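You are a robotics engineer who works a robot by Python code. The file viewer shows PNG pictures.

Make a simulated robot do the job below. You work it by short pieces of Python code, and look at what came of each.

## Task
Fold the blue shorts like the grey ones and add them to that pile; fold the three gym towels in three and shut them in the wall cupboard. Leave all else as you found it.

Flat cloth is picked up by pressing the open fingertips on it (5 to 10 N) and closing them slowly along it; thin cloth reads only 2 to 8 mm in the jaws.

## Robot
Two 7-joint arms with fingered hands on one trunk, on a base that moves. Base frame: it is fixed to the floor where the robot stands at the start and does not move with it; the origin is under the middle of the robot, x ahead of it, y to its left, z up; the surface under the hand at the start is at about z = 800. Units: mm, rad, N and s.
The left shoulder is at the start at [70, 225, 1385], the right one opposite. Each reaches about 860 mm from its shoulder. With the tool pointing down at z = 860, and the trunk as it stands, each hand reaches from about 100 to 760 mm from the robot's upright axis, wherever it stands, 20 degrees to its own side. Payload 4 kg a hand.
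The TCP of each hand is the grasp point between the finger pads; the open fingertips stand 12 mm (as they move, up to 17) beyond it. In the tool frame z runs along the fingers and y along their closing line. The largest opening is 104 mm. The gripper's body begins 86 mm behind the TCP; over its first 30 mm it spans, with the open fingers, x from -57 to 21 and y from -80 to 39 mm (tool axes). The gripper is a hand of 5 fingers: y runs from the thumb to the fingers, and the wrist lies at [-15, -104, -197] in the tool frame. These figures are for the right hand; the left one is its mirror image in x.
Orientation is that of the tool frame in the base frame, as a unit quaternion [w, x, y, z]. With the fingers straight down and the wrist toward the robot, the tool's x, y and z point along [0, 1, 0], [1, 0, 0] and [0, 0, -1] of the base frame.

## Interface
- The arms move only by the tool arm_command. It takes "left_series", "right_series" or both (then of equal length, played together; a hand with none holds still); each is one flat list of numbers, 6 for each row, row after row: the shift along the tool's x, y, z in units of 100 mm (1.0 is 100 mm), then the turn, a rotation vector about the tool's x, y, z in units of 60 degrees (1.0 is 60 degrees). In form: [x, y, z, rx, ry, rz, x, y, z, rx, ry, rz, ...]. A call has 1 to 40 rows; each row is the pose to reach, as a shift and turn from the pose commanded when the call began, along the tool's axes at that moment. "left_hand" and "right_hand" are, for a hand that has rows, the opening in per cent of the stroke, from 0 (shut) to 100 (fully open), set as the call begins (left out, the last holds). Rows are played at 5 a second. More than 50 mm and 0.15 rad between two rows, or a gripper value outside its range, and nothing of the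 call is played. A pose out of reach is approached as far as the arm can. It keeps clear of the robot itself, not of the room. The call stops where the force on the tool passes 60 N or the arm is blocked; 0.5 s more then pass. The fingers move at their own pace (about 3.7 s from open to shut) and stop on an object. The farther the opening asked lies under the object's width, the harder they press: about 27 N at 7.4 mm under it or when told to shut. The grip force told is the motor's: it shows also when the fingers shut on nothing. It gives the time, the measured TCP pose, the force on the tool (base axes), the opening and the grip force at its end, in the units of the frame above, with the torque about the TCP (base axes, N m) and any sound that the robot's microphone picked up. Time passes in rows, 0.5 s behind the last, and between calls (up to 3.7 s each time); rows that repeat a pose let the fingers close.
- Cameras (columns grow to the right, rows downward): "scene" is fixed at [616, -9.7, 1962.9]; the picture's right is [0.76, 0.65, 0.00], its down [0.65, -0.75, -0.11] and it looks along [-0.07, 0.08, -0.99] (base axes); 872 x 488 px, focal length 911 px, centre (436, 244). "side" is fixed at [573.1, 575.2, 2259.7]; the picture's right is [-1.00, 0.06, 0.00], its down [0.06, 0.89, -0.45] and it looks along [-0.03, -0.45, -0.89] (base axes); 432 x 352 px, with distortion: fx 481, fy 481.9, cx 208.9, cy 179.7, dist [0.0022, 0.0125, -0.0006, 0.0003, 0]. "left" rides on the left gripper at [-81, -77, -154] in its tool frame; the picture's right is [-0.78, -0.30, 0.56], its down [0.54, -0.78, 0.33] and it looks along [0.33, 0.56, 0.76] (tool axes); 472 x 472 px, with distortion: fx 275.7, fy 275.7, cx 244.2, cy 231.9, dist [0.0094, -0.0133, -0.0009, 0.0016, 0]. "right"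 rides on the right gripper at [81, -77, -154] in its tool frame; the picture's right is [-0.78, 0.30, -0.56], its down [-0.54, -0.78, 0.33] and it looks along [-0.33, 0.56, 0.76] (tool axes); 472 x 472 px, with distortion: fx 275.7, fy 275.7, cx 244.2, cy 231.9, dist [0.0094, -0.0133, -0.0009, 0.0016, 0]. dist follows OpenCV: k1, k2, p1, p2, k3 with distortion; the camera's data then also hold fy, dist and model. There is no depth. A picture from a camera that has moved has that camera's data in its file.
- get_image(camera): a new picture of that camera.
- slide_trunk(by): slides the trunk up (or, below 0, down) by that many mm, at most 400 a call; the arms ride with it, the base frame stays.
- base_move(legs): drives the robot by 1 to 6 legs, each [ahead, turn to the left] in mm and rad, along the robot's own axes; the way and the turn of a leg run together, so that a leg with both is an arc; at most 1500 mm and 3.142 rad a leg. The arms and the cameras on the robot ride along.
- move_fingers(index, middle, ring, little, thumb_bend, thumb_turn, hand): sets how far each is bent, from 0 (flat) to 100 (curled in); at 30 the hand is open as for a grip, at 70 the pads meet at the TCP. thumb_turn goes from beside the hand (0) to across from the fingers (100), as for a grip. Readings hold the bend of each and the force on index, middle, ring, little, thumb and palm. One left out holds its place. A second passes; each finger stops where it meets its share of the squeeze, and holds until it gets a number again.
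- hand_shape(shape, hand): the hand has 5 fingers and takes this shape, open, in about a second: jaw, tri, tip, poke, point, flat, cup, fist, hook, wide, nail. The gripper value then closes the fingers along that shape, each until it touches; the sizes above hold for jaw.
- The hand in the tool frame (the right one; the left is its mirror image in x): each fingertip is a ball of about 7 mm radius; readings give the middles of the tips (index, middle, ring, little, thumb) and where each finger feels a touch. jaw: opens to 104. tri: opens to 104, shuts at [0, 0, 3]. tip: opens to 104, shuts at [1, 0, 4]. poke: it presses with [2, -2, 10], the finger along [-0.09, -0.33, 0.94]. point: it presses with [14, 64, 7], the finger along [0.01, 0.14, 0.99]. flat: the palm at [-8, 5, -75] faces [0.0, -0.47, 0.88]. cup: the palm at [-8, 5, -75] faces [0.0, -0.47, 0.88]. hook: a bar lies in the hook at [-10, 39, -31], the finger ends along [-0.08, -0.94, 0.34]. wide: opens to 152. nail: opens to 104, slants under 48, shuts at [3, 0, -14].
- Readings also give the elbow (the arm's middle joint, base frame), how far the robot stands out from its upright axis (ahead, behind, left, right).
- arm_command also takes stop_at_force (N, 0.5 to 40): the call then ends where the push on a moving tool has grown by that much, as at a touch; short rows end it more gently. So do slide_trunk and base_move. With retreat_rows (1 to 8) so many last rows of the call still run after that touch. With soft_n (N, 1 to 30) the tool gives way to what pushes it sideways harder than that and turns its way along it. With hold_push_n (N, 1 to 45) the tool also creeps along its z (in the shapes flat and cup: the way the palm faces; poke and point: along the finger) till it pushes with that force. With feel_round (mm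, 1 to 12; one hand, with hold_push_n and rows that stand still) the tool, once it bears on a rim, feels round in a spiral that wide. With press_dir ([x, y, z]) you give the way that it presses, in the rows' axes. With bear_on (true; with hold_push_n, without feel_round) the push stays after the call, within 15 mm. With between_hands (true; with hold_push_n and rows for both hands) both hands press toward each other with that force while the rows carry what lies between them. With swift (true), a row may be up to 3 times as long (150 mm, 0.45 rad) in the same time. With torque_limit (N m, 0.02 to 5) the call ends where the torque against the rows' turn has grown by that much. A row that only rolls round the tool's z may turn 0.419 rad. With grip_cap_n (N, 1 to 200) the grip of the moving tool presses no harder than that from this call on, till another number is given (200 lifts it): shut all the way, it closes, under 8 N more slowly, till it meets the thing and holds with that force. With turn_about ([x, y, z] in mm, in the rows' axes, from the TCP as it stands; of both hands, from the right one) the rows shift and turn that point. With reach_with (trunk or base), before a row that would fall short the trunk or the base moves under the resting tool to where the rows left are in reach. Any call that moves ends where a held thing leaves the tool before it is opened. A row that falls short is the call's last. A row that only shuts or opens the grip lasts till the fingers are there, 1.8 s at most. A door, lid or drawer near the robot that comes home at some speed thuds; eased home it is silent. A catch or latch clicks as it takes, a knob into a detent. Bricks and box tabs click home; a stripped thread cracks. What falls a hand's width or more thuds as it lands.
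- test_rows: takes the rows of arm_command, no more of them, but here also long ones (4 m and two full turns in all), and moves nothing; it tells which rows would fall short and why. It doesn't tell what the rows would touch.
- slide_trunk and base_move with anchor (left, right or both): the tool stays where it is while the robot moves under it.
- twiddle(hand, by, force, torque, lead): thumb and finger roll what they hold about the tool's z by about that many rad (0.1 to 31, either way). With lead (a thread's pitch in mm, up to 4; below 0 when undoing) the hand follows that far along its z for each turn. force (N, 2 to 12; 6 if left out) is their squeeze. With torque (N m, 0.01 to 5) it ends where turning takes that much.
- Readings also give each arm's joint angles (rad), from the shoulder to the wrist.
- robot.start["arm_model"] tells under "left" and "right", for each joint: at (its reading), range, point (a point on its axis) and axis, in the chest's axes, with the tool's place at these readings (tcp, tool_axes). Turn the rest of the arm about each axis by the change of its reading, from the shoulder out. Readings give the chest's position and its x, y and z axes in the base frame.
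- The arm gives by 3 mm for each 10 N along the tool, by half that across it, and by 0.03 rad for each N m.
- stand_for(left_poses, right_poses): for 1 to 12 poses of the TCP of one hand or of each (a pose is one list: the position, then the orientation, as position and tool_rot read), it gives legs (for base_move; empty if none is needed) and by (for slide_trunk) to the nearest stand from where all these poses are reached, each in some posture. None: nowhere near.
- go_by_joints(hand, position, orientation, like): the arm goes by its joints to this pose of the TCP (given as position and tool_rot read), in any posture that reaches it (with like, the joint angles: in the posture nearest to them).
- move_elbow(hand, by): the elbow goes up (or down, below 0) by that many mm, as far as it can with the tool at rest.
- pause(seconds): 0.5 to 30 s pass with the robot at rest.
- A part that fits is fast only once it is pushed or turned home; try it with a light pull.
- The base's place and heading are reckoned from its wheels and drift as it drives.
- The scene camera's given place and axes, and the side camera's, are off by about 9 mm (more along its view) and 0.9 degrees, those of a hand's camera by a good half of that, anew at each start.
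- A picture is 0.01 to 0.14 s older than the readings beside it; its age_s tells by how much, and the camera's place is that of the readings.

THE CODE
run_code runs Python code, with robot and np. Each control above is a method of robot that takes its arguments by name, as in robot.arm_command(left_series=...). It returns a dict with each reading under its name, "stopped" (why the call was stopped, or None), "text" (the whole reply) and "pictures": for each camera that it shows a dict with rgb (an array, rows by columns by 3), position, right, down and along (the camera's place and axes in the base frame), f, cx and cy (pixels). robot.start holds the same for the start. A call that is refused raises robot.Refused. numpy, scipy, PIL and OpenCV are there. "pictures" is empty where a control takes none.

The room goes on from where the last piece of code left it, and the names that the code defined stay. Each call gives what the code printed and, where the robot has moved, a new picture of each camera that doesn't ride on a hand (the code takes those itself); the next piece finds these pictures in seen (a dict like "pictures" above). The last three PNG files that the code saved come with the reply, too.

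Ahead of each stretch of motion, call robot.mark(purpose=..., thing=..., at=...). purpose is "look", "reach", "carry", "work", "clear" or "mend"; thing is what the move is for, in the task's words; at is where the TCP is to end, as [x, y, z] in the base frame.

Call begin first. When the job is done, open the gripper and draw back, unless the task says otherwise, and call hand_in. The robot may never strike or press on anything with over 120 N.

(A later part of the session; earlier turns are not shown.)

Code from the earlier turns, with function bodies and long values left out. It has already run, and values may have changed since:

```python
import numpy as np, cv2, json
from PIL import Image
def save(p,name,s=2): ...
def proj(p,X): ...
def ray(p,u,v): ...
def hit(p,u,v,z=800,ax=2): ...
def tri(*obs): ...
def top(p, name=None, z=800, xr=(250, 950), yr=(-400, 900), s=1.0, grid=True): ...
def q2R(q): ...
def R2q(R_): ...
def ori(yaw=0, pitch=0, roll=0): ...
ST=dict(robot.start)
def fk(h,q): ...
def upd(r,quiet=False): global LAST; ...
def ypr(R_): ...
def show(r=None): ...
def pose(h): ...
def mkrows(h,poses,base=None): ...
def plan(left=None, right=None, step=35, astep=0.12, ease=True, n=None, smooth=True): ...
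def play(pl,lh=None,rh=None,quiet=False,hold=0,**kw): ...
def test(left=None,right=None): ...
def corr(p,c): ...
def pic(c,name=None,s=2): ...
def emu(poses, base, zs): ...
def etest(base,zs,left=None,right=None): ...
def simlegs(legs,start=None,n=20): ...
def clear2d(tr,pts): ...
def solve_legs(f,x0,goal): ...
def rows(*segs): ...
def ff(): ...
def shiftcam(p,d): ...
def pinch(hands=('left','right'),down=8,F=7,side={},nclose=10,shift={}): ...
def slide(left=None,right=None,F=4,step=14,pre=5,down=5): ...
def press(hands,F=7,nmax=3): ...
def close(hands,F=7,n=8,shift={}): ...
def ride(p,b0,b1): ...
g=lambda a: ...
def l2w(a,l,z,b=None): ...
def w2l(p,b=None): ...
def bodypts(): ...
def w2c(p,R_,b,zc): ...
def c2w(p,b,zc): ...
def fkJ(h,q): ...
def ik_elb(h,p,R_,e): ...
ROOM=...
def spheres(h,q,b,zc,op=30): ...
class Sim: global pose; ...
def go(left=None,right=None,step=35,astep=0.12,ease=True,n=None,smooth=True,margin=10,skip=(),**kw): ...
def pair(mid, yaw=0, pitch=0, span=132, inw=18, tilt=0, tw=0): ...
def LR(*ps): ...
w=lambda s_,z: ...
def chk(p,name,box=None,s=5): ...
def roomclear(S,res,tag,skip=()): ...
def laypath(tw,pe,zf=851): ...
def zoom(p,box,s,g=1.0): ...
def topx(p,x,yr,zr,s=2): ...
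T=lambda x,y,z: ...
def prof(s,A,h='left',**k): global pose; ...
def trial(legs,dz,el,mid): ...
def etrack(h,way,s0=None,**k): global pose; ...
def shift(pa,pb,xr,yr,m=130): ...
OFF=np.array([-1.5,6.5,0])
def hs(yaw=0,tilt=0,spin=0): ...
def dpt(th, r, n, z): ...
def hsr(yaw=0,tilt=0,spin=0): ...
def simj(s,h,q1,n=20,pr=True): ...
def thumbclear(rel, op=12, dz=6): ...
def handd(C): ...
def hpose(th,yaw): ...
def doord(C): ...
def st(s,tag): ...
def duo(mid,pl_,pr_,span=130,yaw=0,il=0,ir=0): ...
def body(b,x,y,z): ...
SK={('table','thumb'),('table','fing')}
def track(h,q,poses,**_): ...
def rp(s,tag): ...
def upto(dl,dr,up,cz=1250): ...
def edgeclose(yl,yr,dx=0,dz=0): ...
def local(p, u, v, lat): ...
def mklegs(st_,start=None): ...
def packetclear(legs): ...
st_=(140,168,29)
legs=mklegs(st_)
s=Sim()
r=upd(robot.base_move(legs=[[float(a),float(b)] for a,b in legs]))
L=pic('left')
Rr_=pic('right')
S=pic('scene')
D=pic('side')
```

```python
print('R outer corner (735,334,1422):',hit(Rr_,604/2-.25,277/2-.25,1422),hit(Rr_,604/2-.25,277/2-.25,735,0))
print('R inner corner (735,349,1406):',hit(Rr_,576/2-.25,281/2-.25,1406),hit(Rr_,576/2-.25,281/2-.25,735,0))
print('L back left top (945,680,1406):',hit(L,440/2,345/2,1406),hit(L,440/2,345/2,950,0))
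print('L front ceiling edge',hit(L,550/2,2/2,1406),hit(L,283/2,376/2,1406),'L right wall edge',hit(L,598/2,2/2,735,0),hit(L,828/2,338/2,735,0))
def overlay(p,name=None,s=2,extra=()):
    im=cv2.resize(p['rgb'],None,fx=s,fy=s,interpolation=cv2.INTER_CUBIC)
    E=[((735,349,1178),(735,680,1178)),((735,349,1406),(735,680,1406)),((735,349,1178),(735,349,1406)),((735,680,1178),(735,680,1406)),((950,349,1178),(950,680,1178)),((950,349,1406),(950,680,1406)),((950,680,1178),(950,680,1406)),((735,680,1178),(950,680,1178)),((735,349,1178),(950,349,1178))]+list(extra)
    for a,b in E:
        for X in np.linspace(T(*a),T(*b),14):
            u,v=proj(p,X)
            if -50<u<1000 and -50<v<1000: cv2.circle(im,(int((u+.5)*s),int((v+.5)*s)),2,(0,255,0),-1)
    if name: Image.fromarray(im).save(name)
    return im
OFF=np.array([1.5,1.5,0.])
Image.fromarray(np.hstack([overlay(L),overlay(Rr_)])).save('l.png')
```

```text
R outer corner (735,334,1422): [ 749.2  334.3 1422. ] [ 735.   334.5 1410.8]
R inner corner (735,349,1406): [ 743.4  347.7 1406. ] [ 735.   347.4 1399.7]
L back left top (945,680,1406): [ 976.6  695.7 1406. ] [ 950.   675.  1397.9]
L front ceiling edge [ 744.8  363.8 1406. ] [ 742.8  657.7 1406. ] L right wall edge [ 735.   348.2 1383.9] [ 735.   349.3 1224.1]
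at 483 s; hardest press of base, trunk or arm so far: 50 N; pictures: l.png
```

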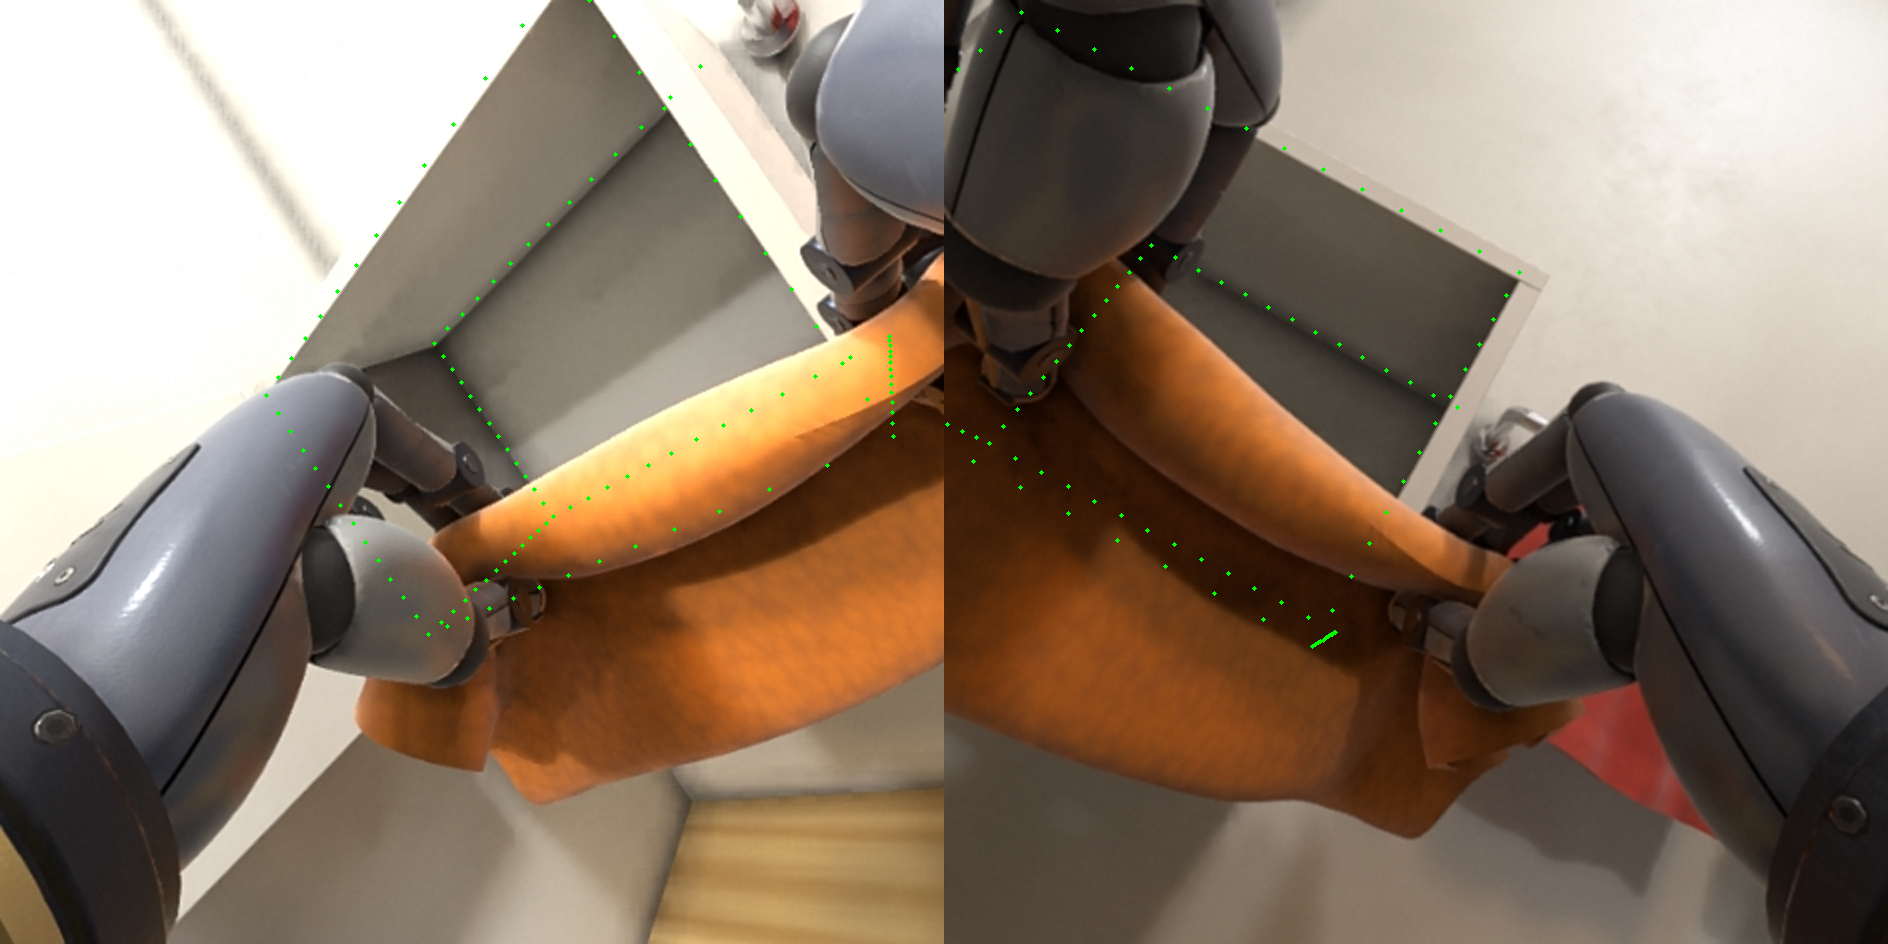

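```python
OFF=np.array([3.,0,0]);ROOM['cceil']=((735,334,1400),(965,694,1422));CY=513
A=LR(duo(T(645,450,1275),56,73,136,10),duo(T(685,505,1296),57,74,136,1),duo(T(760,CY,1297),57,74,136),duo(T(888,CY,1294),57,74,136))
s=Sim();s.skip=SK;prof(s,A,step=28);print(s.res['cceil']);rp(s,'in')
go(**A,skip=SK,step=28);print(ST['left_joint angles'],ST['right_joint angles'])
L=pic('left');Rr_=pic('right');S=pic('scene');D=pic('side');Image.fromarray(np.hstack([overlay(L),overlay(Rr_)])).save('l.png')
```

```text
elb y [478, 524, 570, 604, 602, 591, 577, 561] q6 [-1.24, -1.18, -1.04, -0.86, -0.76, -0.65, -0.52, -0.37]
(29, 'l11', 'palm')
   in {'cdoor': (26, 'l8', 'fore'), 'cceil': (29, 'l11', 'palm')} L [ 378.  557. 1211.] R [ 553.  172. 1123.] q4 0.79 1.17 q6 -0.33 -1.06 []
t 486.8 stopped: None base [144.4, 169.0, 0.508] chest z 1280.8
  left [890.8, 582.0, 1295.0] ypr [-0.  57.1  0. ] F [-0.2, 2.2, 1.2] open 0.0 grip 27.0 elb [372.0, 568.0, 1227.0]
  right [890.7, 446.1, 1294.2] ypr [ 0.2 74.1 -0.1] F [-1.2, 0.7, -1.4] open 0.0 grip 27.1 elb [581.0, 149.0, 1152.0]
  extra {"left joints allow a turn about the tool's z of": [0.0, 0.0], "right joints allow a turn about the tool's z of": [0.873, -3.142], 'hardest press of base, trunk or arm so far': '50 N', 'stops so far': 2}
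[1.363, 0.087, -0.782, 0.764, 1.019, -0.262, -0.173] [1.129, 0.056, -0.862, 1.155, -0.995, -1.206, 1.312]
at 487 s; hardest press of base, trunk or arm so far: 50 N; pictures: scene, side, l.png
```

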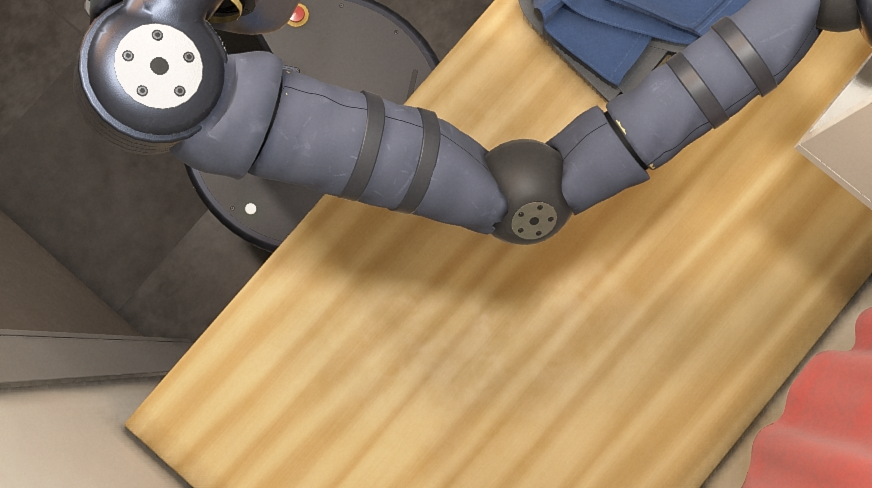

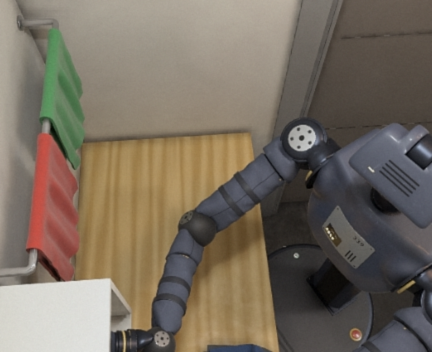

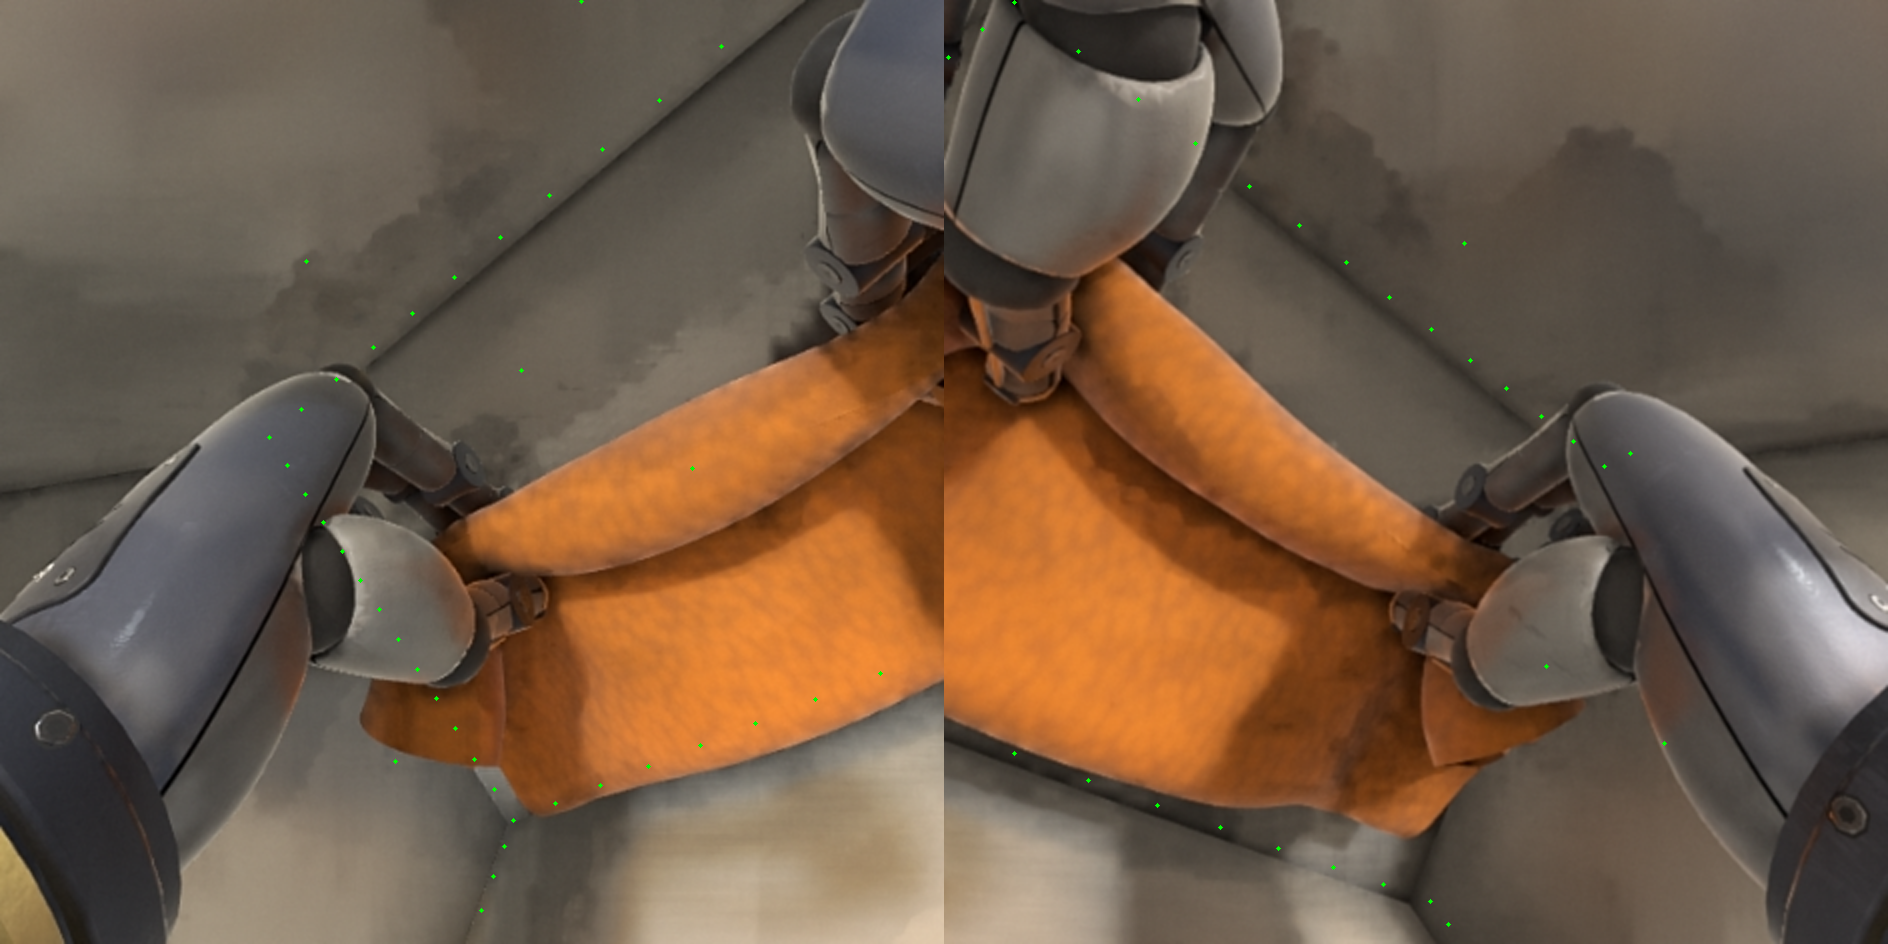

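```python
LAY=LR(duo(T(882,CY,1270),56,73,136),duo(T(857,CY,1245),51,68,136),duo(T(835,CY,1220),44,61,136),duo(T(823,CY,1202),38,55,136))
OUT=LR(duo(T(805,CY,1212),34,51,136),duo(T(765,CY,1222),34,51,136),duo(T(700,CY-25,1235),40,57,136,6))
for tk in(0,1):
    s=Sim();s.skip=SK
    if tk: s.elbow('left',-300);rp(s,'tuck')
    prof(s,LAY,step=16);rp(s,'lay');s.op={'left':30,'right':30};prof(s,OUT,step=16);rp(s,'out')
```

```text
elb y [571, 575, 586, 596, 600] q6 [-0.27, -0.32, -0.46, -0.61, -0.7]
   lay {'cdoor': (25, 'l8', 'fore'), 'cfloor': (7, 'r8', 'thumb')} L [ 336.  600. 1173.] R [ 550.  152. 1101.] q4 1.13 1.4 q6 -0.7 -1.43 []
  elb y [602, 615, 629, 638, 642, 642] q6 [-0.74, -0.86, -0.92, -0.96, -1.02, -1.06]
   out {'cdoor': (1, 'l4', 'fore'), 'cfloor': (1, 'r0', 'tip')} L [ 261.  642. 1129.] R [ 536.  136. 1071.] q4 1.83 1.86 q6 -1.06 -1.63 []
   tuck {} L [ 396.  507. 1194.] R [ 582.  151. 1151.] q4 0.79 1.16 q6 -0.49 -1.21 []
  elb y [507, 505, 505, 507, 509] q6 [-0.49, -0.54, -0.67, -0.83, -0.92]
   lay {'cfloor': (7, 'r8', 'thumb')} L [ 370.  510. 1133.] R [ 550.  152. 1101.] q4 1.13 1.4 q6 -0.92 -1.43 []
  elb y [511, 516, 519, 514, 504, 496] q6 [-0.96, -1.09, -1.18, -1.22, -1.26, -1.28]
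   out {'cfloor': (1, 'r0', 'tip')} L [ 323.  497. 1061.] R [ 536.  136. 1071.] q4 1.83 1.86 q6 -1.28 -1.63 []
at 487 s; hardest press of base, trunk or arm so far: 50 N; pictures: none, as the robot has not moved
```

```python
upd(robot.move_elbow(hand='left',by=-28))
go(**LAY,skip=SK,step=16,margin=2);print(ST['left_joint angles'],ST['right_joint angles'])
L=pic('left');Rr_=pic('right');Image.fromarray(np.hstack([overlay(L),overlay(Rr_)])).save('l.png')
```

```text
t 488.0 stopped: None base [144.4, 169.0, 0.508] chest z 1279.6
  left [891.3, 581.6, 1294.5] ypr [-0.  57.   0.1] F [-1.2, 1.9, 2.0] open 0.0 grip 26.9 elb [386.9, 529.0, 1202.0]
  right [891.3, 445.5, 1293.8] ypr [ 0.2 74.1 -0.1] F [-1.4, 0.9, -0.3] open 0.0 grip 27.0 elb [582.0, 149.0, 1151.0]
  extra {'hardest press of base, trunk or arm so far': '50 N', 'stops so far': 2}
t 490.9 stopped: None base [144.4, 169.0, 0.508] chest z 1281.2
  left [825.4, 581.4, 1201.9] ypr [ 0.1 38.4 -0.3] F [0.9, 0.1, 2.6] open 0.0 grip 27.0 elb [344.1, 572.0, 1154.0]
  right [825.5, 445.6, 1202.4] ypr [-0.3 54.9 -0. ] F [0.1, 0.6, 0.2] open 0.0 grip 27.2 elb [551.0, 152.0, 1105.0]
  extra {"left joints allow a turn about the tool's z of": [0.873, -0.873], "right joints allow a turn about the tool's z of": [0.873, -3.316], 'hardest press of base, trunk or arm so far': '50 N', 'stops so far': 2}
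[1.121, 0.129, -0.522, 1.124, 0.668, -0.77, -0.051] [0.967, -0.002, -0.81, 1.377, -0.81, -1.435, 1.105]
at 491 s; hardest press of base, trunk or arm so far: 50 N; pictures: scene, side, l.png
```

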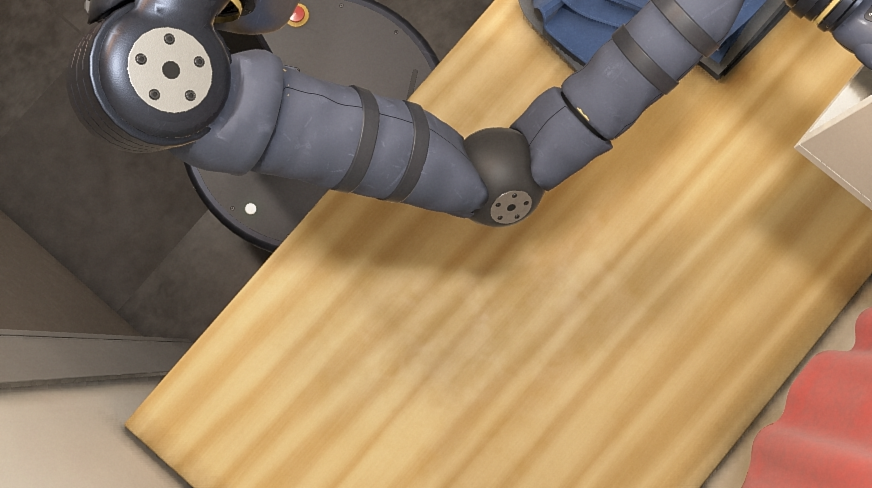

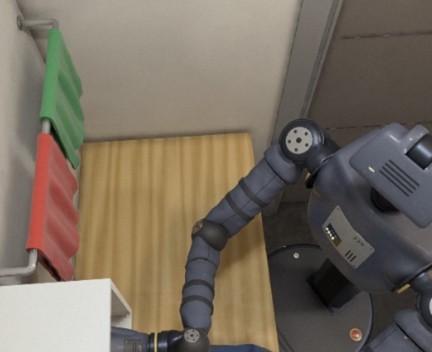

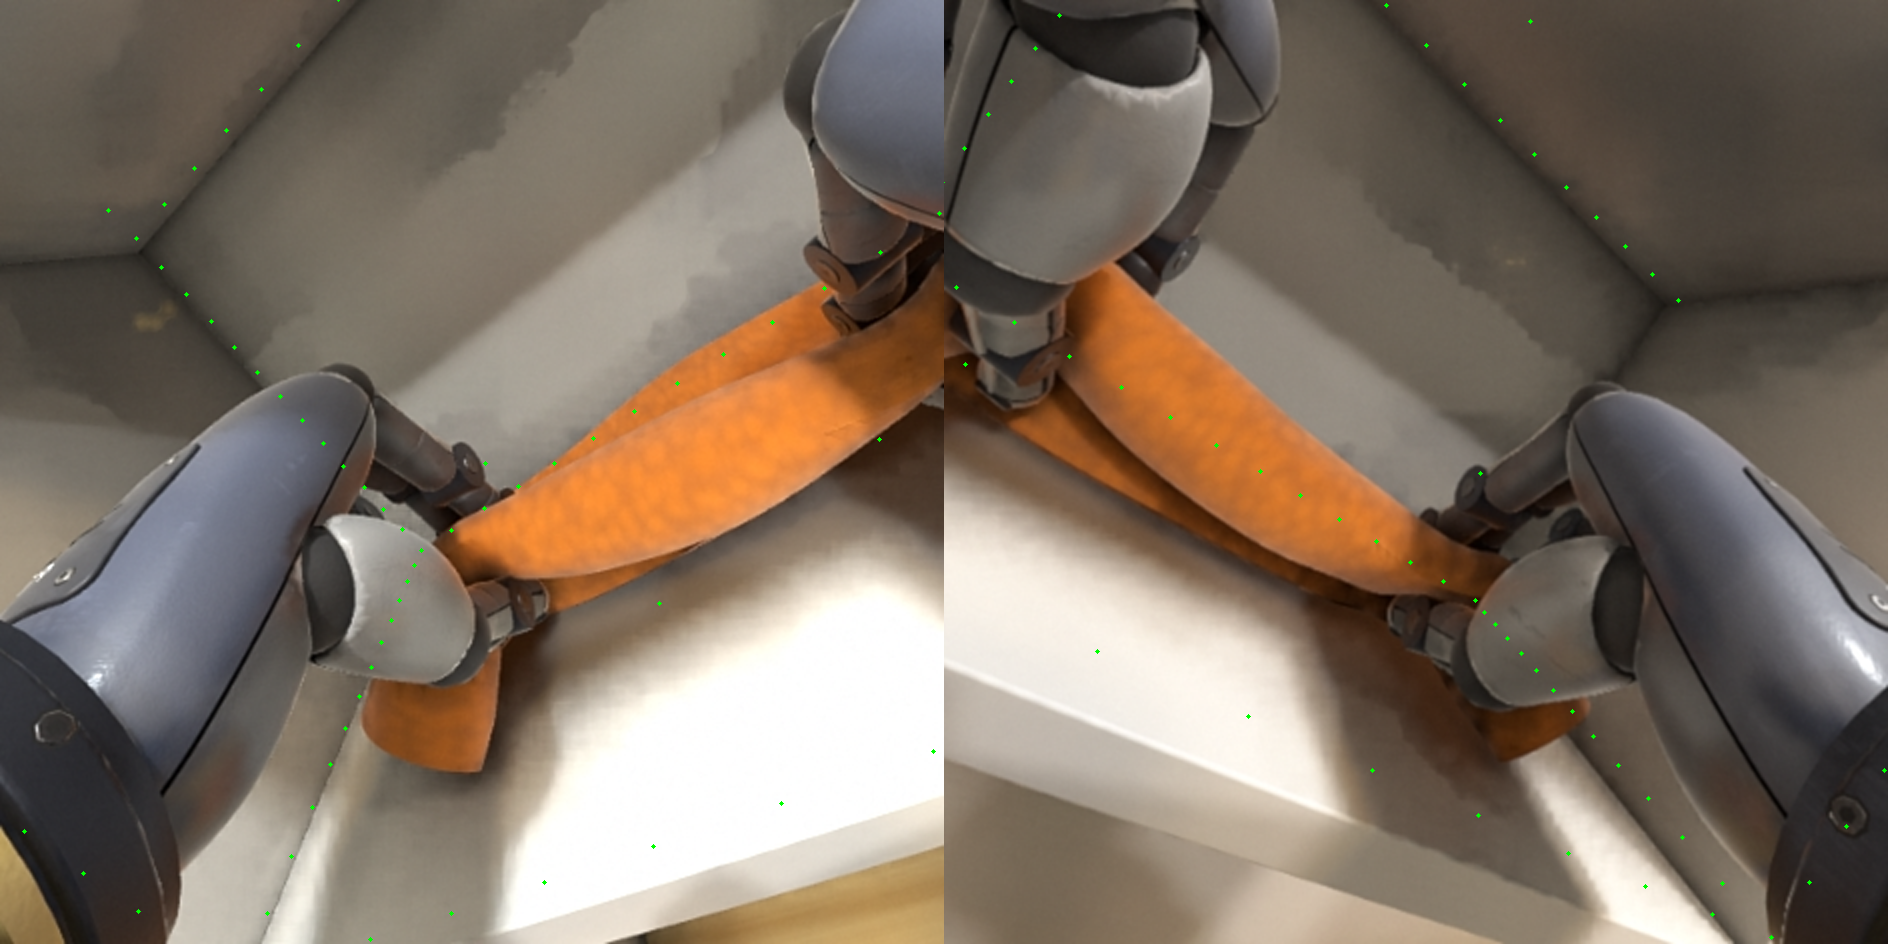

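```python
def line2(pa,uva,pb,uvb):
    # a line along y seen by two cameras -> (x,z)
    A=[];b=[]
    for p,uvs in((pa,uva),(pb,uvb)):
        for u,v in uvs:
            d=ray(p,u,v);n=np.array([d[2],-d[0]]);n/=np.linalg.norm(n);A.append(n);b.append(n@p['position'][[0,2]])
    x=np.linalg.lstsq(np.array(A),np.array(b),rcond=None)[0];return x.round(1),(np.array(A)@x-b).round(1)
print(L['position'],Rr_['position'])
print('floor edge',line2(L,[(510/2,931/2),(930/2,801/2)],Rr_,[((960-944)/2,668/2),((1370-944)/2,824/2),((1640-944)/2,922/2)]))
print('lower edge',line2(L,[(650/2,933/2),(930/2,850/2)],Rr_,[((960-944)/2,764/2),((1500-944)/2,927/2)]))
print('back top',line2(L,[(150/2,245/2),(360/2,10/2)],Rr_,[((1650-944)/2,290/2),((1375-944)/2,10/2)]))
for z in(1178,1172,1166): print(z,hit(L,510/2,931/2,z),hit(Rr_,(1370-944)/2,824/2,z),'Lwall/floor',hit(L,270/2,930/2,z),hit(L,358/2,720/2,z),'Rwall/floor',hit(Rr_,(1765-944)/2,935/2,z),hit(Rr_,(1580-944)/2,745/2,z))
```

```text
[ 668.59746821  502.86384021 1277.7799619 ] [ 650.70201823  530.9650093  1228.31985932]
floor edge (array([ 735.9, 1170.1]), array([-0. ,  0. , -0.7, -0.1,  0.8]))
lower edge (array([ 735.6, 1158.1]), array([-0.2,  0.3, -1.4,  1.3]))
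back top (array([ 941. , 1392.3]), array([ 1.1, -1. , -1. ,  0.9]))
1178 [ 730.9  586.1 1178. ] [ 724.1  479.8 1178. ] Lwall/floor [ 749.   674.4 1178. ] [ 820.9  672.4 1178. ] Rwall/floor [ 737.9  351.5 1178. ] [ 803.4  370.1 1178. ]
1172 [ 734.7  591.1 1172. ] [ 732.8  473.8 1172. ] Lwall/floor [ 753.8  684.7 1172. ] [ 830.   682.5 1172. ] Rwall/floor [ 748.3  330.2 1172. ] [ 821.6  350.9 1172. ]
1166 [ 738.4  596.1 1166. ] [ 741.5  467.7 1166. ] Lwall/floor [ 758.6  695.  1166. ] [ 839.2  692.7 1166. ] Rwall/floor [ 758.7  308.8 1166. ] [ 839.8  331.8 1166. ]
at 491 s; hardest press of base, trunk or arm so far: 50 N; pictures: none, as the robot has not moved
```

```python
OFF=np.array([1.,0,0]);ROOM['cfloor']=((735,334,1159),(965,694,1172));ROOM['cceil']=((735,334,1398),(965,694,1422))
robot.mark(purpose='clear',thing='folded orange gym towel',at=[745,581,1210])
A=LR(duo(T(822,CY,1202),38,55,136),duo(T(790,CY,1203),37,54,136),duo(T(750,CY,1208),39,56,136))
s=Sim();s.skip=SK;s.op={'left':28,'right':28};prof(s,A,step=14);rp(s,'out')
pl=plan(**A,step=14);pl={h:[pose(h)]*3+v for h,v in pl.items()}
play(pl,lh=27,rh=27)
L=pic('left');Rr_=pic('right');save(np.hstack([L['rgb'],Rr_['rgb']]),'l.png',2)
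```

```text
elb y [577, 587, 597, 602] q6 [-0.8, -0.87, -0.91, -0.93]
   out {'cdoor': (26, 'l6', 'fore'), 'cfloor': (4, 'r0', 'tip')} L [ 295.  602. 1112.] R [ 533.  157. 1084.] q4 1.52 1.59 q6 -0.93 -1.6 []
t 494.0 stopped: None base [144.4, 169.0, 0.508] chest z 1280.4
  left [751.3, 581.9, 1208.5] ypr [-0.  38.9  0.1] F [0.1, 2.3, 3.2] open 27.9 grip 0.1 elb [289.0, 613.0, 1124.0]
  right [750.7, 445.3, 1208.0] ypr [ 0.2 56.  -0.1] F [-1.6, -0.5, -0.3] open 26.4 grip 0.0 elb [539.0, 153.0, 1090.0]
  extra {"left joints allow a turn about the tool's z of": [1.745, -1.047], "right joints allow a turn about the tool's z of": [0.698, -4.189], 'hardest press of base, trunk or arm so far': '50 N', 'stops so far': 2}
at 494 s; hardest press of base, trunk or arm so far: 50 N; pictures: scene, side, l.png
```

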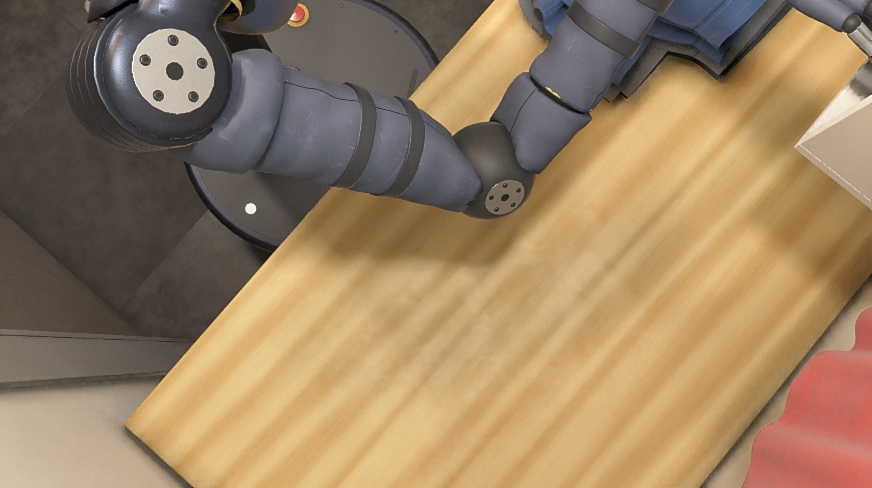

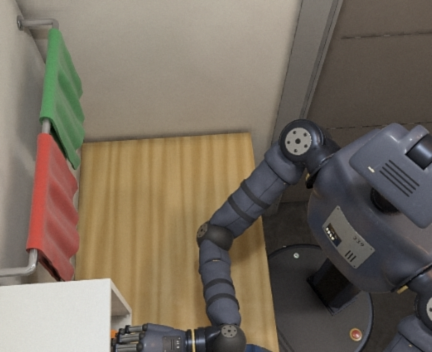

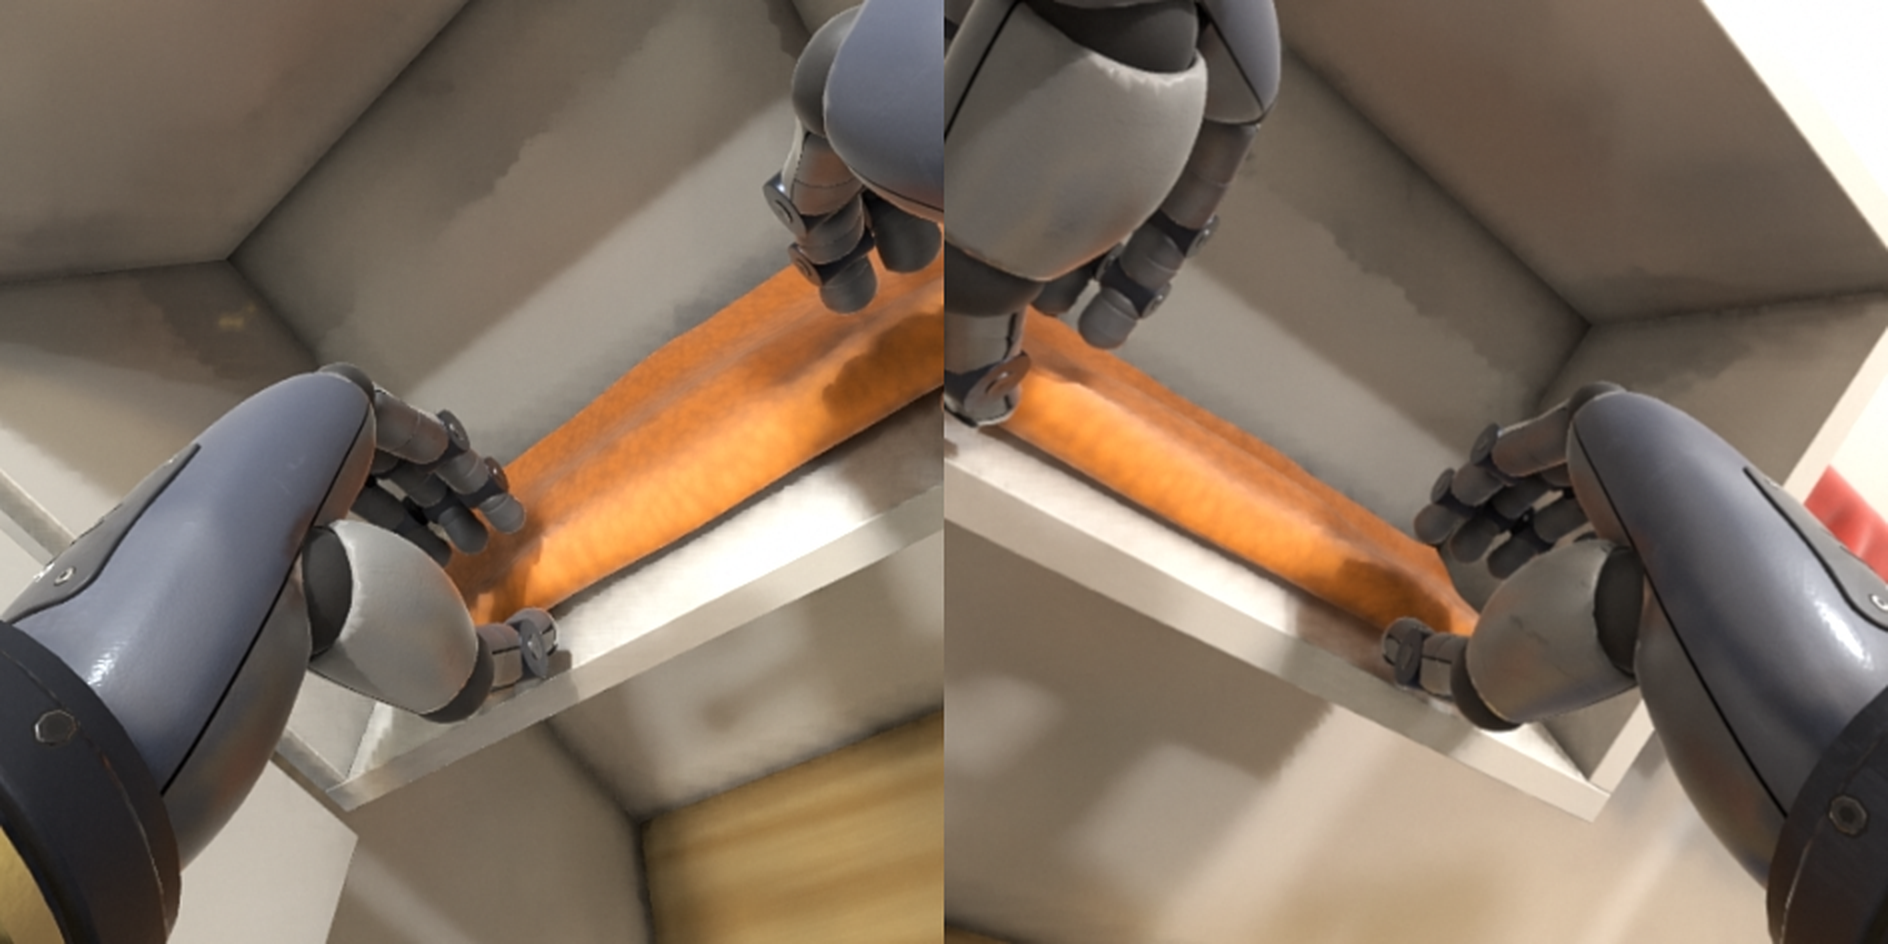

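```python
print('near bottom',line2(L,[(560/2,603/2),(930/2,388/2)],Rr_,[((1010-944)/2,447/2),((1370-944)/2,625/2)]))
print('far top',line2(L,[(520/2,455/2),(770/2,275/2)],Rr_,[((1140-944)/2,352/2),((1420-944)/2,535/2)]))
print('near crest',line2(L,[(600/2,505/2),(800/2,385/2)],Rr_,[((1130-944)/2,405/2),((1330-944)/2,535/2)]))
S=pic('scene');D=pic('side')
Image.fromarray(np.hstack([cv2.resize(zoom(S,(700,280,872,488),5),(860,1040)),cv2.resize(zoom(D,(0,10,110,300),4),(394,1040))])).save('b.png')
```

```text
near bottom (array([ 781.2, 1167.9]), array([-1.3,  1.6, -2.4,  2.2]))
far top (array([ 869.3, 1204.7]), array([-1.6,  1.8,  1.2, -1.4]))
near crest (array([ 779.3, 1195.2]), array([ 0.2, -0.1,  1.6, -1.7]))
at 494 s; hardest press of base, trunk or arm so far: 50 N; pictures: b.png
```

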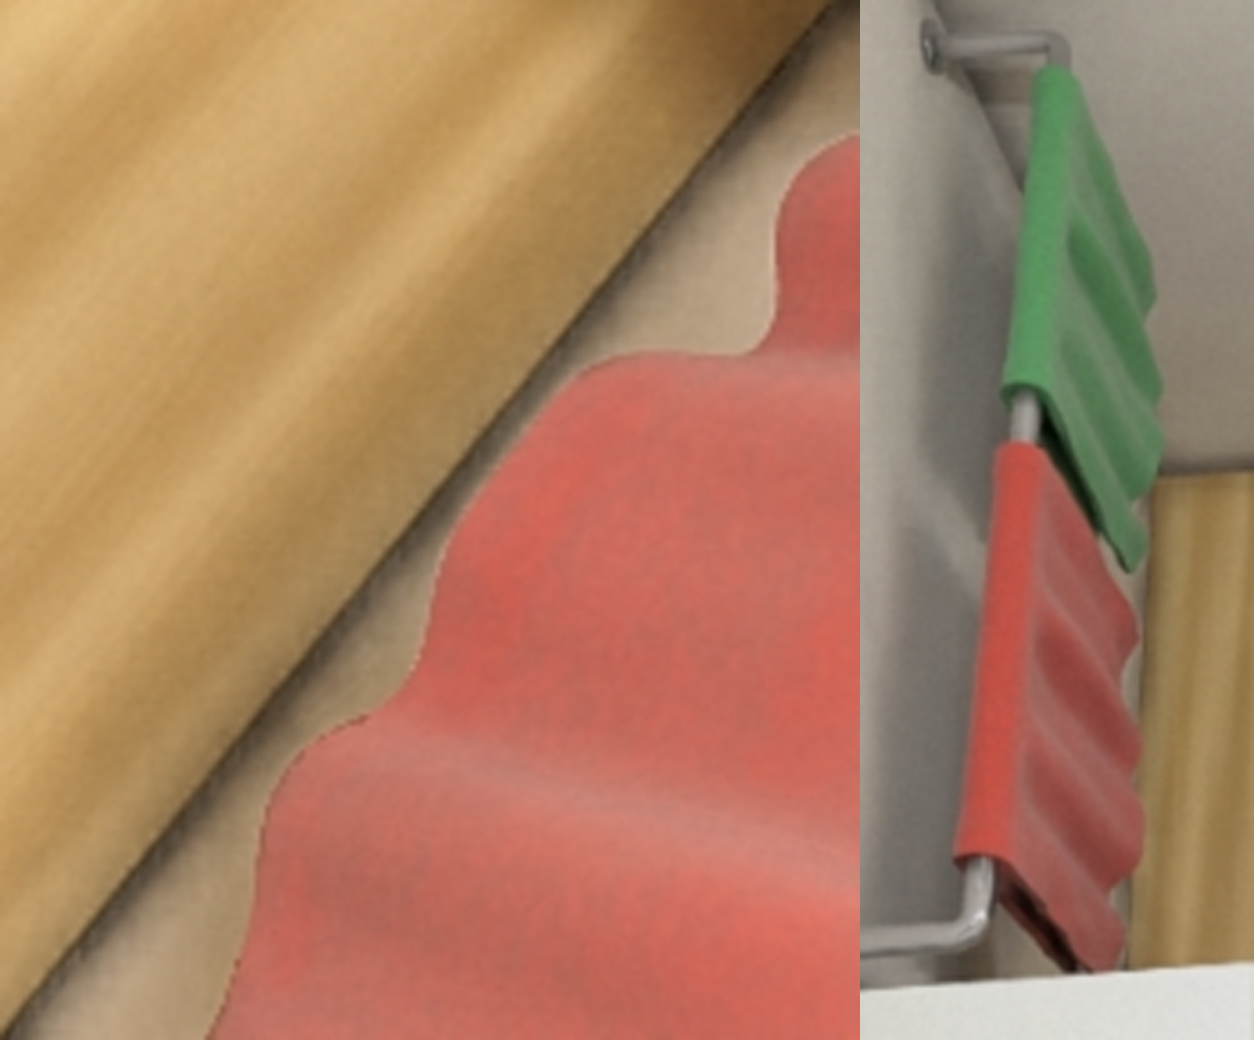

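```python
print(ST['trunk travel left (down, up)'])
def duob(b,x,y,z,pl_,pr_,span,yaw=0,**k): return duo(c2w([x,y,0],b,z),pl_,pr_,span,np.degrees(b[2])+yaw,**k)
b=ST['robot x, y, heading']
BACK=LR(duo(T(705,CY-12,1215),43,60,140,3),duo(T(655,CY-50,1225),52,68,165,14),duob(b,560,-10,1215,72,80,215))
for ph in(130,):
  for dzc in(-150,):
    s=Sim();s.skip=SK;prof(s,BACK);rp(s,'back');print(s.q['left'].round(2),s.q['right'].round(2))
    s.trunk(dzc);rp(s,'trunk');s.base([[15,-0.53]]);rp(s,'turn');print(s.b,s.p['left'][0],s.p['right'][0])
    PRE=LR(duo(T(790,148,1110),105,105,222),duo(T(860,148,1160),ph,ph,222),duo(T(872,148,1198),ph,ph,222))
    prof(s,PRE);print(s.res['self']);rp(s,'pre');print(s.q['left'].round(2),s.q['right'].round(2))
    prof(s,LR(duo(T(790,148,1235),115,115,230),duo(T(690,148,1300),95,95,232),duo(T(660,148,1300),80,80,232)));rp(s,'pull');print(s.q['left'].round(2),s.q['right'].round(2))
t=test(**BACK)
bb=(157,173,-1.2)
t=test(left=BACK['left']+emu(PRE['left'],bb,1130),right=BACK['right']+emu(PRE['right'],bb,1130))
```

```text
[-776.0, 164.0]
  elb y [617, 611, 572, 518, 475] q6 [-0.91, -0.99, -1.05, -0.91, -0.76]
   back {'cdoor': (18, 'l0', 'fore'), 'cfloor': (13, 'r0', 'tip'), 'cright': (24, 'r8', 'tip'), 'self': (-12, '5', 'cam/cam')} L [163. 476. 966.] R [ 557.  -76. 1071.] q4 2.26 2.22 q6 -0.76 -1.17 []
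[ 0.24  0.13 -0.51  2.26 -0.81 -0.76  0.73] [ 0.65  0.66 -1.04  2.22 -1.04 -1.17  1.44]
   trunk {'cfloor': (24, 'rT3', 'tip'), 'cright': (24, 'rT3', 'tip')} L [163. 476. 816.] R [557. -76. 921.] q4 2.26 2.22 q6 -0.76 -1.17 []
   turn {'table': (-6, 'lB10', 'upper'), 'pile': (-33, 'lB10', 'fore')} L [330. 428. 816.] R [ 391. -247.  921.] q4 2.26 2.22 q6 -0.76 -1.17 []
(np.float64(158.79118453700818), np.float64(172.56755604069463), np.float64(-0.02199999999999995)) [ 720.80049698  257.72495578 1065.        ] [ 716.07087852   42.77698368 1065.        ]
  elb y [424, 379, 421, 447, 433, 414] q6 [-0.69, -0.35, -0.52, -0.82, -1.12, -1.24]
(2, '0', 'cam/cam')
   pre {'table': (-21, 'l4', 'upper'), 'cfloor': (17, 'l11', 'palm'), 'cright': (18, 'l11', 'palm'), 'pile': (-48, 'l5', 'upper')} L [514. 414. 957.] R [ 518. -129. 1000.] q4 0.97 0.95 q6 -1.21 -1.37 []
[ 0.97  0.11 -0.7   0.97 -2.39 -1.21  2.6 ] [ 1.13  0.26 -1.11  0.95 -1.99 -1.37  2.56]
  elb y [426, 436, 262, 261, 258] q6 [-1.11, -0.69, 0.16, 0.59, 1.11]
   pull {'table': (18, 'l3', 'upper'), 'cfloor': (15, 'l1', 'palm'), 'cright': (14, 'l2', 'palm'), 'pile': (-33, 'l3', 'upper')} L [441. 257. 914.] R [ 494. -215. 1030.] q4 2.51 2.45 q6 1.29 -1.47 ['l9:err150 j2']
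[ 0.71 -0.4  -0.3   2.51 -2.86  1.29  2.94] [ 1.17  0.53 -0.69  2.45 -0.23 -1.47  0.84]
every row is in reach
every row is in reach
at 494 s; hardest press of base, trunk or arm so far: 50 N; pictures: scene, side
```

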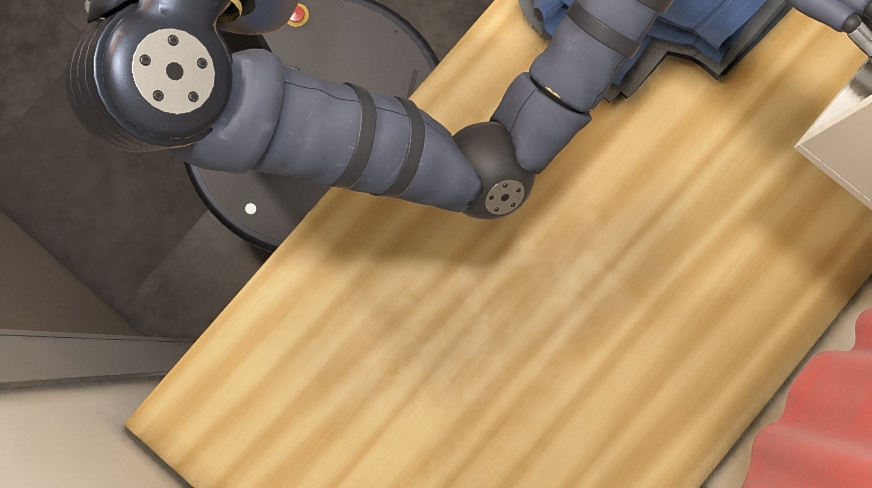

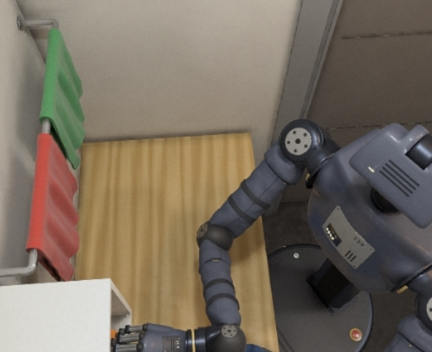

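```python
b=ST['robot x, y, heading']
BACK=LR(duo(T(708,CY-10,1212),41,58,142,2),duo(T(668,CY-45,1195),46,64,175,12),duo(T(635,CY-80,1140),56,70,215,22),duob(b,555,-15,1110,72,74,226))
for ph,dzc in((130,-45),(127,0)):
    s=Sim();s.skip=SK;prof(s,BACK);rp(s,'back');print(s.q['left'].round(2),s.q['right'].round(2))
    if dzc: s.trunk(dzc);rp(s,'trunk')
    s.base([[50,-0.54]]);rp(s,'turn');print(np.round(s.b,2),s.p['left'][0],s.p['right'][0])
    PRE=LR(duo(T(820,148,1120),108,108,224),duo(T(862,148,1160),ph,ph,222),duo(T(872,148,1198),ph,ph,222))
    prof(s,PRE);print(s.res['self']);rp(s,'pre');print(s.q['left'].round(2),s.q['right'].round(2))
    prof(s,LR(duo(T(830,148,1230),115,115,230),duo(T(790,148,1275),95,95,232)));rp(s,'pull');print(s.q['left'].round(2),s.q['right'].round(2))
    s.base([[-340,0]]);rp(s,'reverse');print(np.round(s.b,2),s.p['left'][0],s.p['right'][0])
    prof(s,LR(duo(T(370,150,1260),75,75,232),duo(T(338,150,1170),65,65,232)));rp(s,'hang');print(s.q['left'].round(2),s.q['right'].round(2))
bb=(192,182,-1.8)
t=test(left=BACK['left']+emu(PRE['left'],bb,1235),right=BACK['right']+emu(PRE['right'],bb,1235))
```

```text
elb y [618, 614, 573, 500, 405] q6 [-0.92, -1.0, -1.02, -0.79, -0.42]
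   back {'cdoor': (17, 'l0', 'fore'), 'cfloor': (14, 'r0', 'tip'), 'cright': (26, 'r3', 'tip'), 'self': (-3, '2', 'cam/cam')} L [102. 372. 951.] R [ 531. -102. 1055.] q4 2.09 2.1 q6 -0.3 -1.18 []
[-0.08 -0.06 -0.34  2.09 -1.28 -0.3   1.07] [ 0.51  0.7  -1.13  2.1  -1.18 -1.18  1.64]
   trunk {} L [102. 372. 906.] R [ 531. -102. 1010.] q4 2.09 2.1 q6 -0.3 -1.18 []
   turn {} L [260. 376. 906.] R [ 385. -250. 1010.] q4 2.09 2.1 q6 -0.3 -1.18 []
[ 1.9241e+02  1.8065e+02 -3.0000e-02] [ 750.25950644  260.83954527 1065.        ] [ 743.02874064   34.9552474  1065.        ]
  elb y [348, 397, 432, 429, 403, 405] q6 [-0.18, -0.43, -0.78, -1.09, -1.44, -1.36]
(4, '10', 'cam/cam')
   pre {'cfloor': (17, 'l10', 'palm'), 'cright': (18, 'l10', 'palm'), 'pile': (22, 'l4', 'upper')} L [ 508.  405. 1007.] R [ 523. -124. 1059.] q4 0.94 0.92 q6 -1.36 -1.56 []
[ 0.76  0.06 -0.6   0.94 -2.6  -1.36  2.67] [ 0.97  0.27 -1.17  0.92 -2.04 -1.56  2.59]
  elb y [417, 424, 312] q6 [-1.23, -0.71, -0.09]
   pull {'cfloor': (16, 'l0', 'palm'), 'cright': (11, 'l5', 'fing')} L [368. 269. 950.] R [ 453. -233. 1048.] q4 2.05 2.06 q6 0.09 -0.97 ['l5:err5 j2']
[ 0.28 -0.4  -0.1   2.05 -2.3   0.09  1.85] [ 0.78  0.63 -0.9   2.06 -1.15 -0.97  1.59]
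   reverse {'cright': (11, 'lB0', 'fing')} L [ 28. 280. 950.] R [ 113. -222. 1048.] q4 2.05 2.06 q6 0.09 -0.97 []
[-1.4742e+02  1.9152e+02 -3.0000e-02] [ 451.17406515  274.87814324 1275.        ] [ 451.17406515   42.87814324 1275.        ]
  elb y [280, 280, 280, 281] q6 [0.19, 0.53, 0.66, 0.56]
   hang {} L [-168.  282.  949.] R [  54. -261. 1037.] q4 2.51 2.51 q6 0.56 -1.34 ['r6:err21 j4']
[-0.38 -0.4  -0.37  2.51 -2.86  0.56  2.27] [ 0.59  0.78 -0.93  2.51 -0.63 -1.34  1.17]
  elb y [618, 614, 573, 500, 405] q6 [-0.92, -1.0, -1.02, -0.79, -0.42]
   back {'cdoor': (17, 'l0', 'fore'), 'cfloor': (14, 'r0', 'tip'), 'cright': (26, 'r3', 'tip'), 'self': (-3, '2', 'cam/cam')} L [102. 372. 951.] R [ 531. -102. 1055.] q4 2.09 2.1 q6 -0.3 -1.18 []
[-0.08 -0.06 -0.34  2.09 -1.28 -0.3   1.07] [ 0.51  0.7  -1.13  2.1  -1.18 -1.18  1.64]
   turn {'cfloor': (17, 'lB9', 'fing'), 'cright': (17, 'lB9', 'fing')} L [260. 376. 951.] R [ 385. -250. 1055.] q4 2.09 2.1 q6 -0.3 -1.18 []
[ 1.9241e+02  1.8065e+02 -3.0000e-02] [ 750.25950644  260.83954527 1110.        ] [ 743.02874064   34.9552474  1110.        ]
  elb y [347, 410, 438, 426, 395, 401] q6 [-0.17, -0.49, -0.86, -1.19, -1.51, -1.41]
(4, '10', 'cam/cam')
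   pre {'cfloor': (16, 'l2', 'fing'), 'cright': (17, 'l1', 'fing')} L [ 499.  401. 1042.] R [ 516. -115. 1089.] q4 0.87 0.85 q6 -1.41 -1.6 []
[ 0.72  0.05 -0.62  0.87 -2.59 -1.41  2.68] [ 0.92  0.24 -1.19  0.85 -2.04 -1.6   2.63]
  elb y [415, 432, 360] q6 [-1.28, -0.79, -0.28]
   pull {'cfloor': (16, 'l0', 'palm'), 'cright': (13, 'l5', 'fing')} L [356. 323. 972.] R [ 439. -236. 1081.] q4 2.01 2.01 q6 -0.13 -1.0 []
[ 0.22 -0.22 -0.22  2.01 -2.18 -0.13  1.86] [ 0.72  0.64 -0.96  2.01 -1.3  -1.    1.72]
   reverse {'cright': (13, 'lB0', 'fing')} L [ 16. 334. 972.] R [  99. -225. 1081.] q4 2.01 2.01 q6 -0.13 -1.0 []
[-1.4742e+02  1.9152e+02 -3.0000e-02] [ 451.17406515  274.87814324 1275.        ] [ 451.17406515   42.87814324 1275.        ]
  elb y [290, 281, 281, 282] q6 [0.02, 0.37, 0.47, 0.39]
   hang {} L [-178.  283.  997.] R [  27. -265. 1071.] q4 2.45 2.5 q6 0.39 -1.27 ['r6:err0 j4']
[-0.41 -0.4  -0.32  2.45 -2.86  0.39  2.25] [ 0.47  0.8  -0.99  2.5  -0.81 -1.27  1.29]
every row is in reach
at 494 s; hardest press of base, trunk or arm so far: 50 N; pictures: scene, side
```

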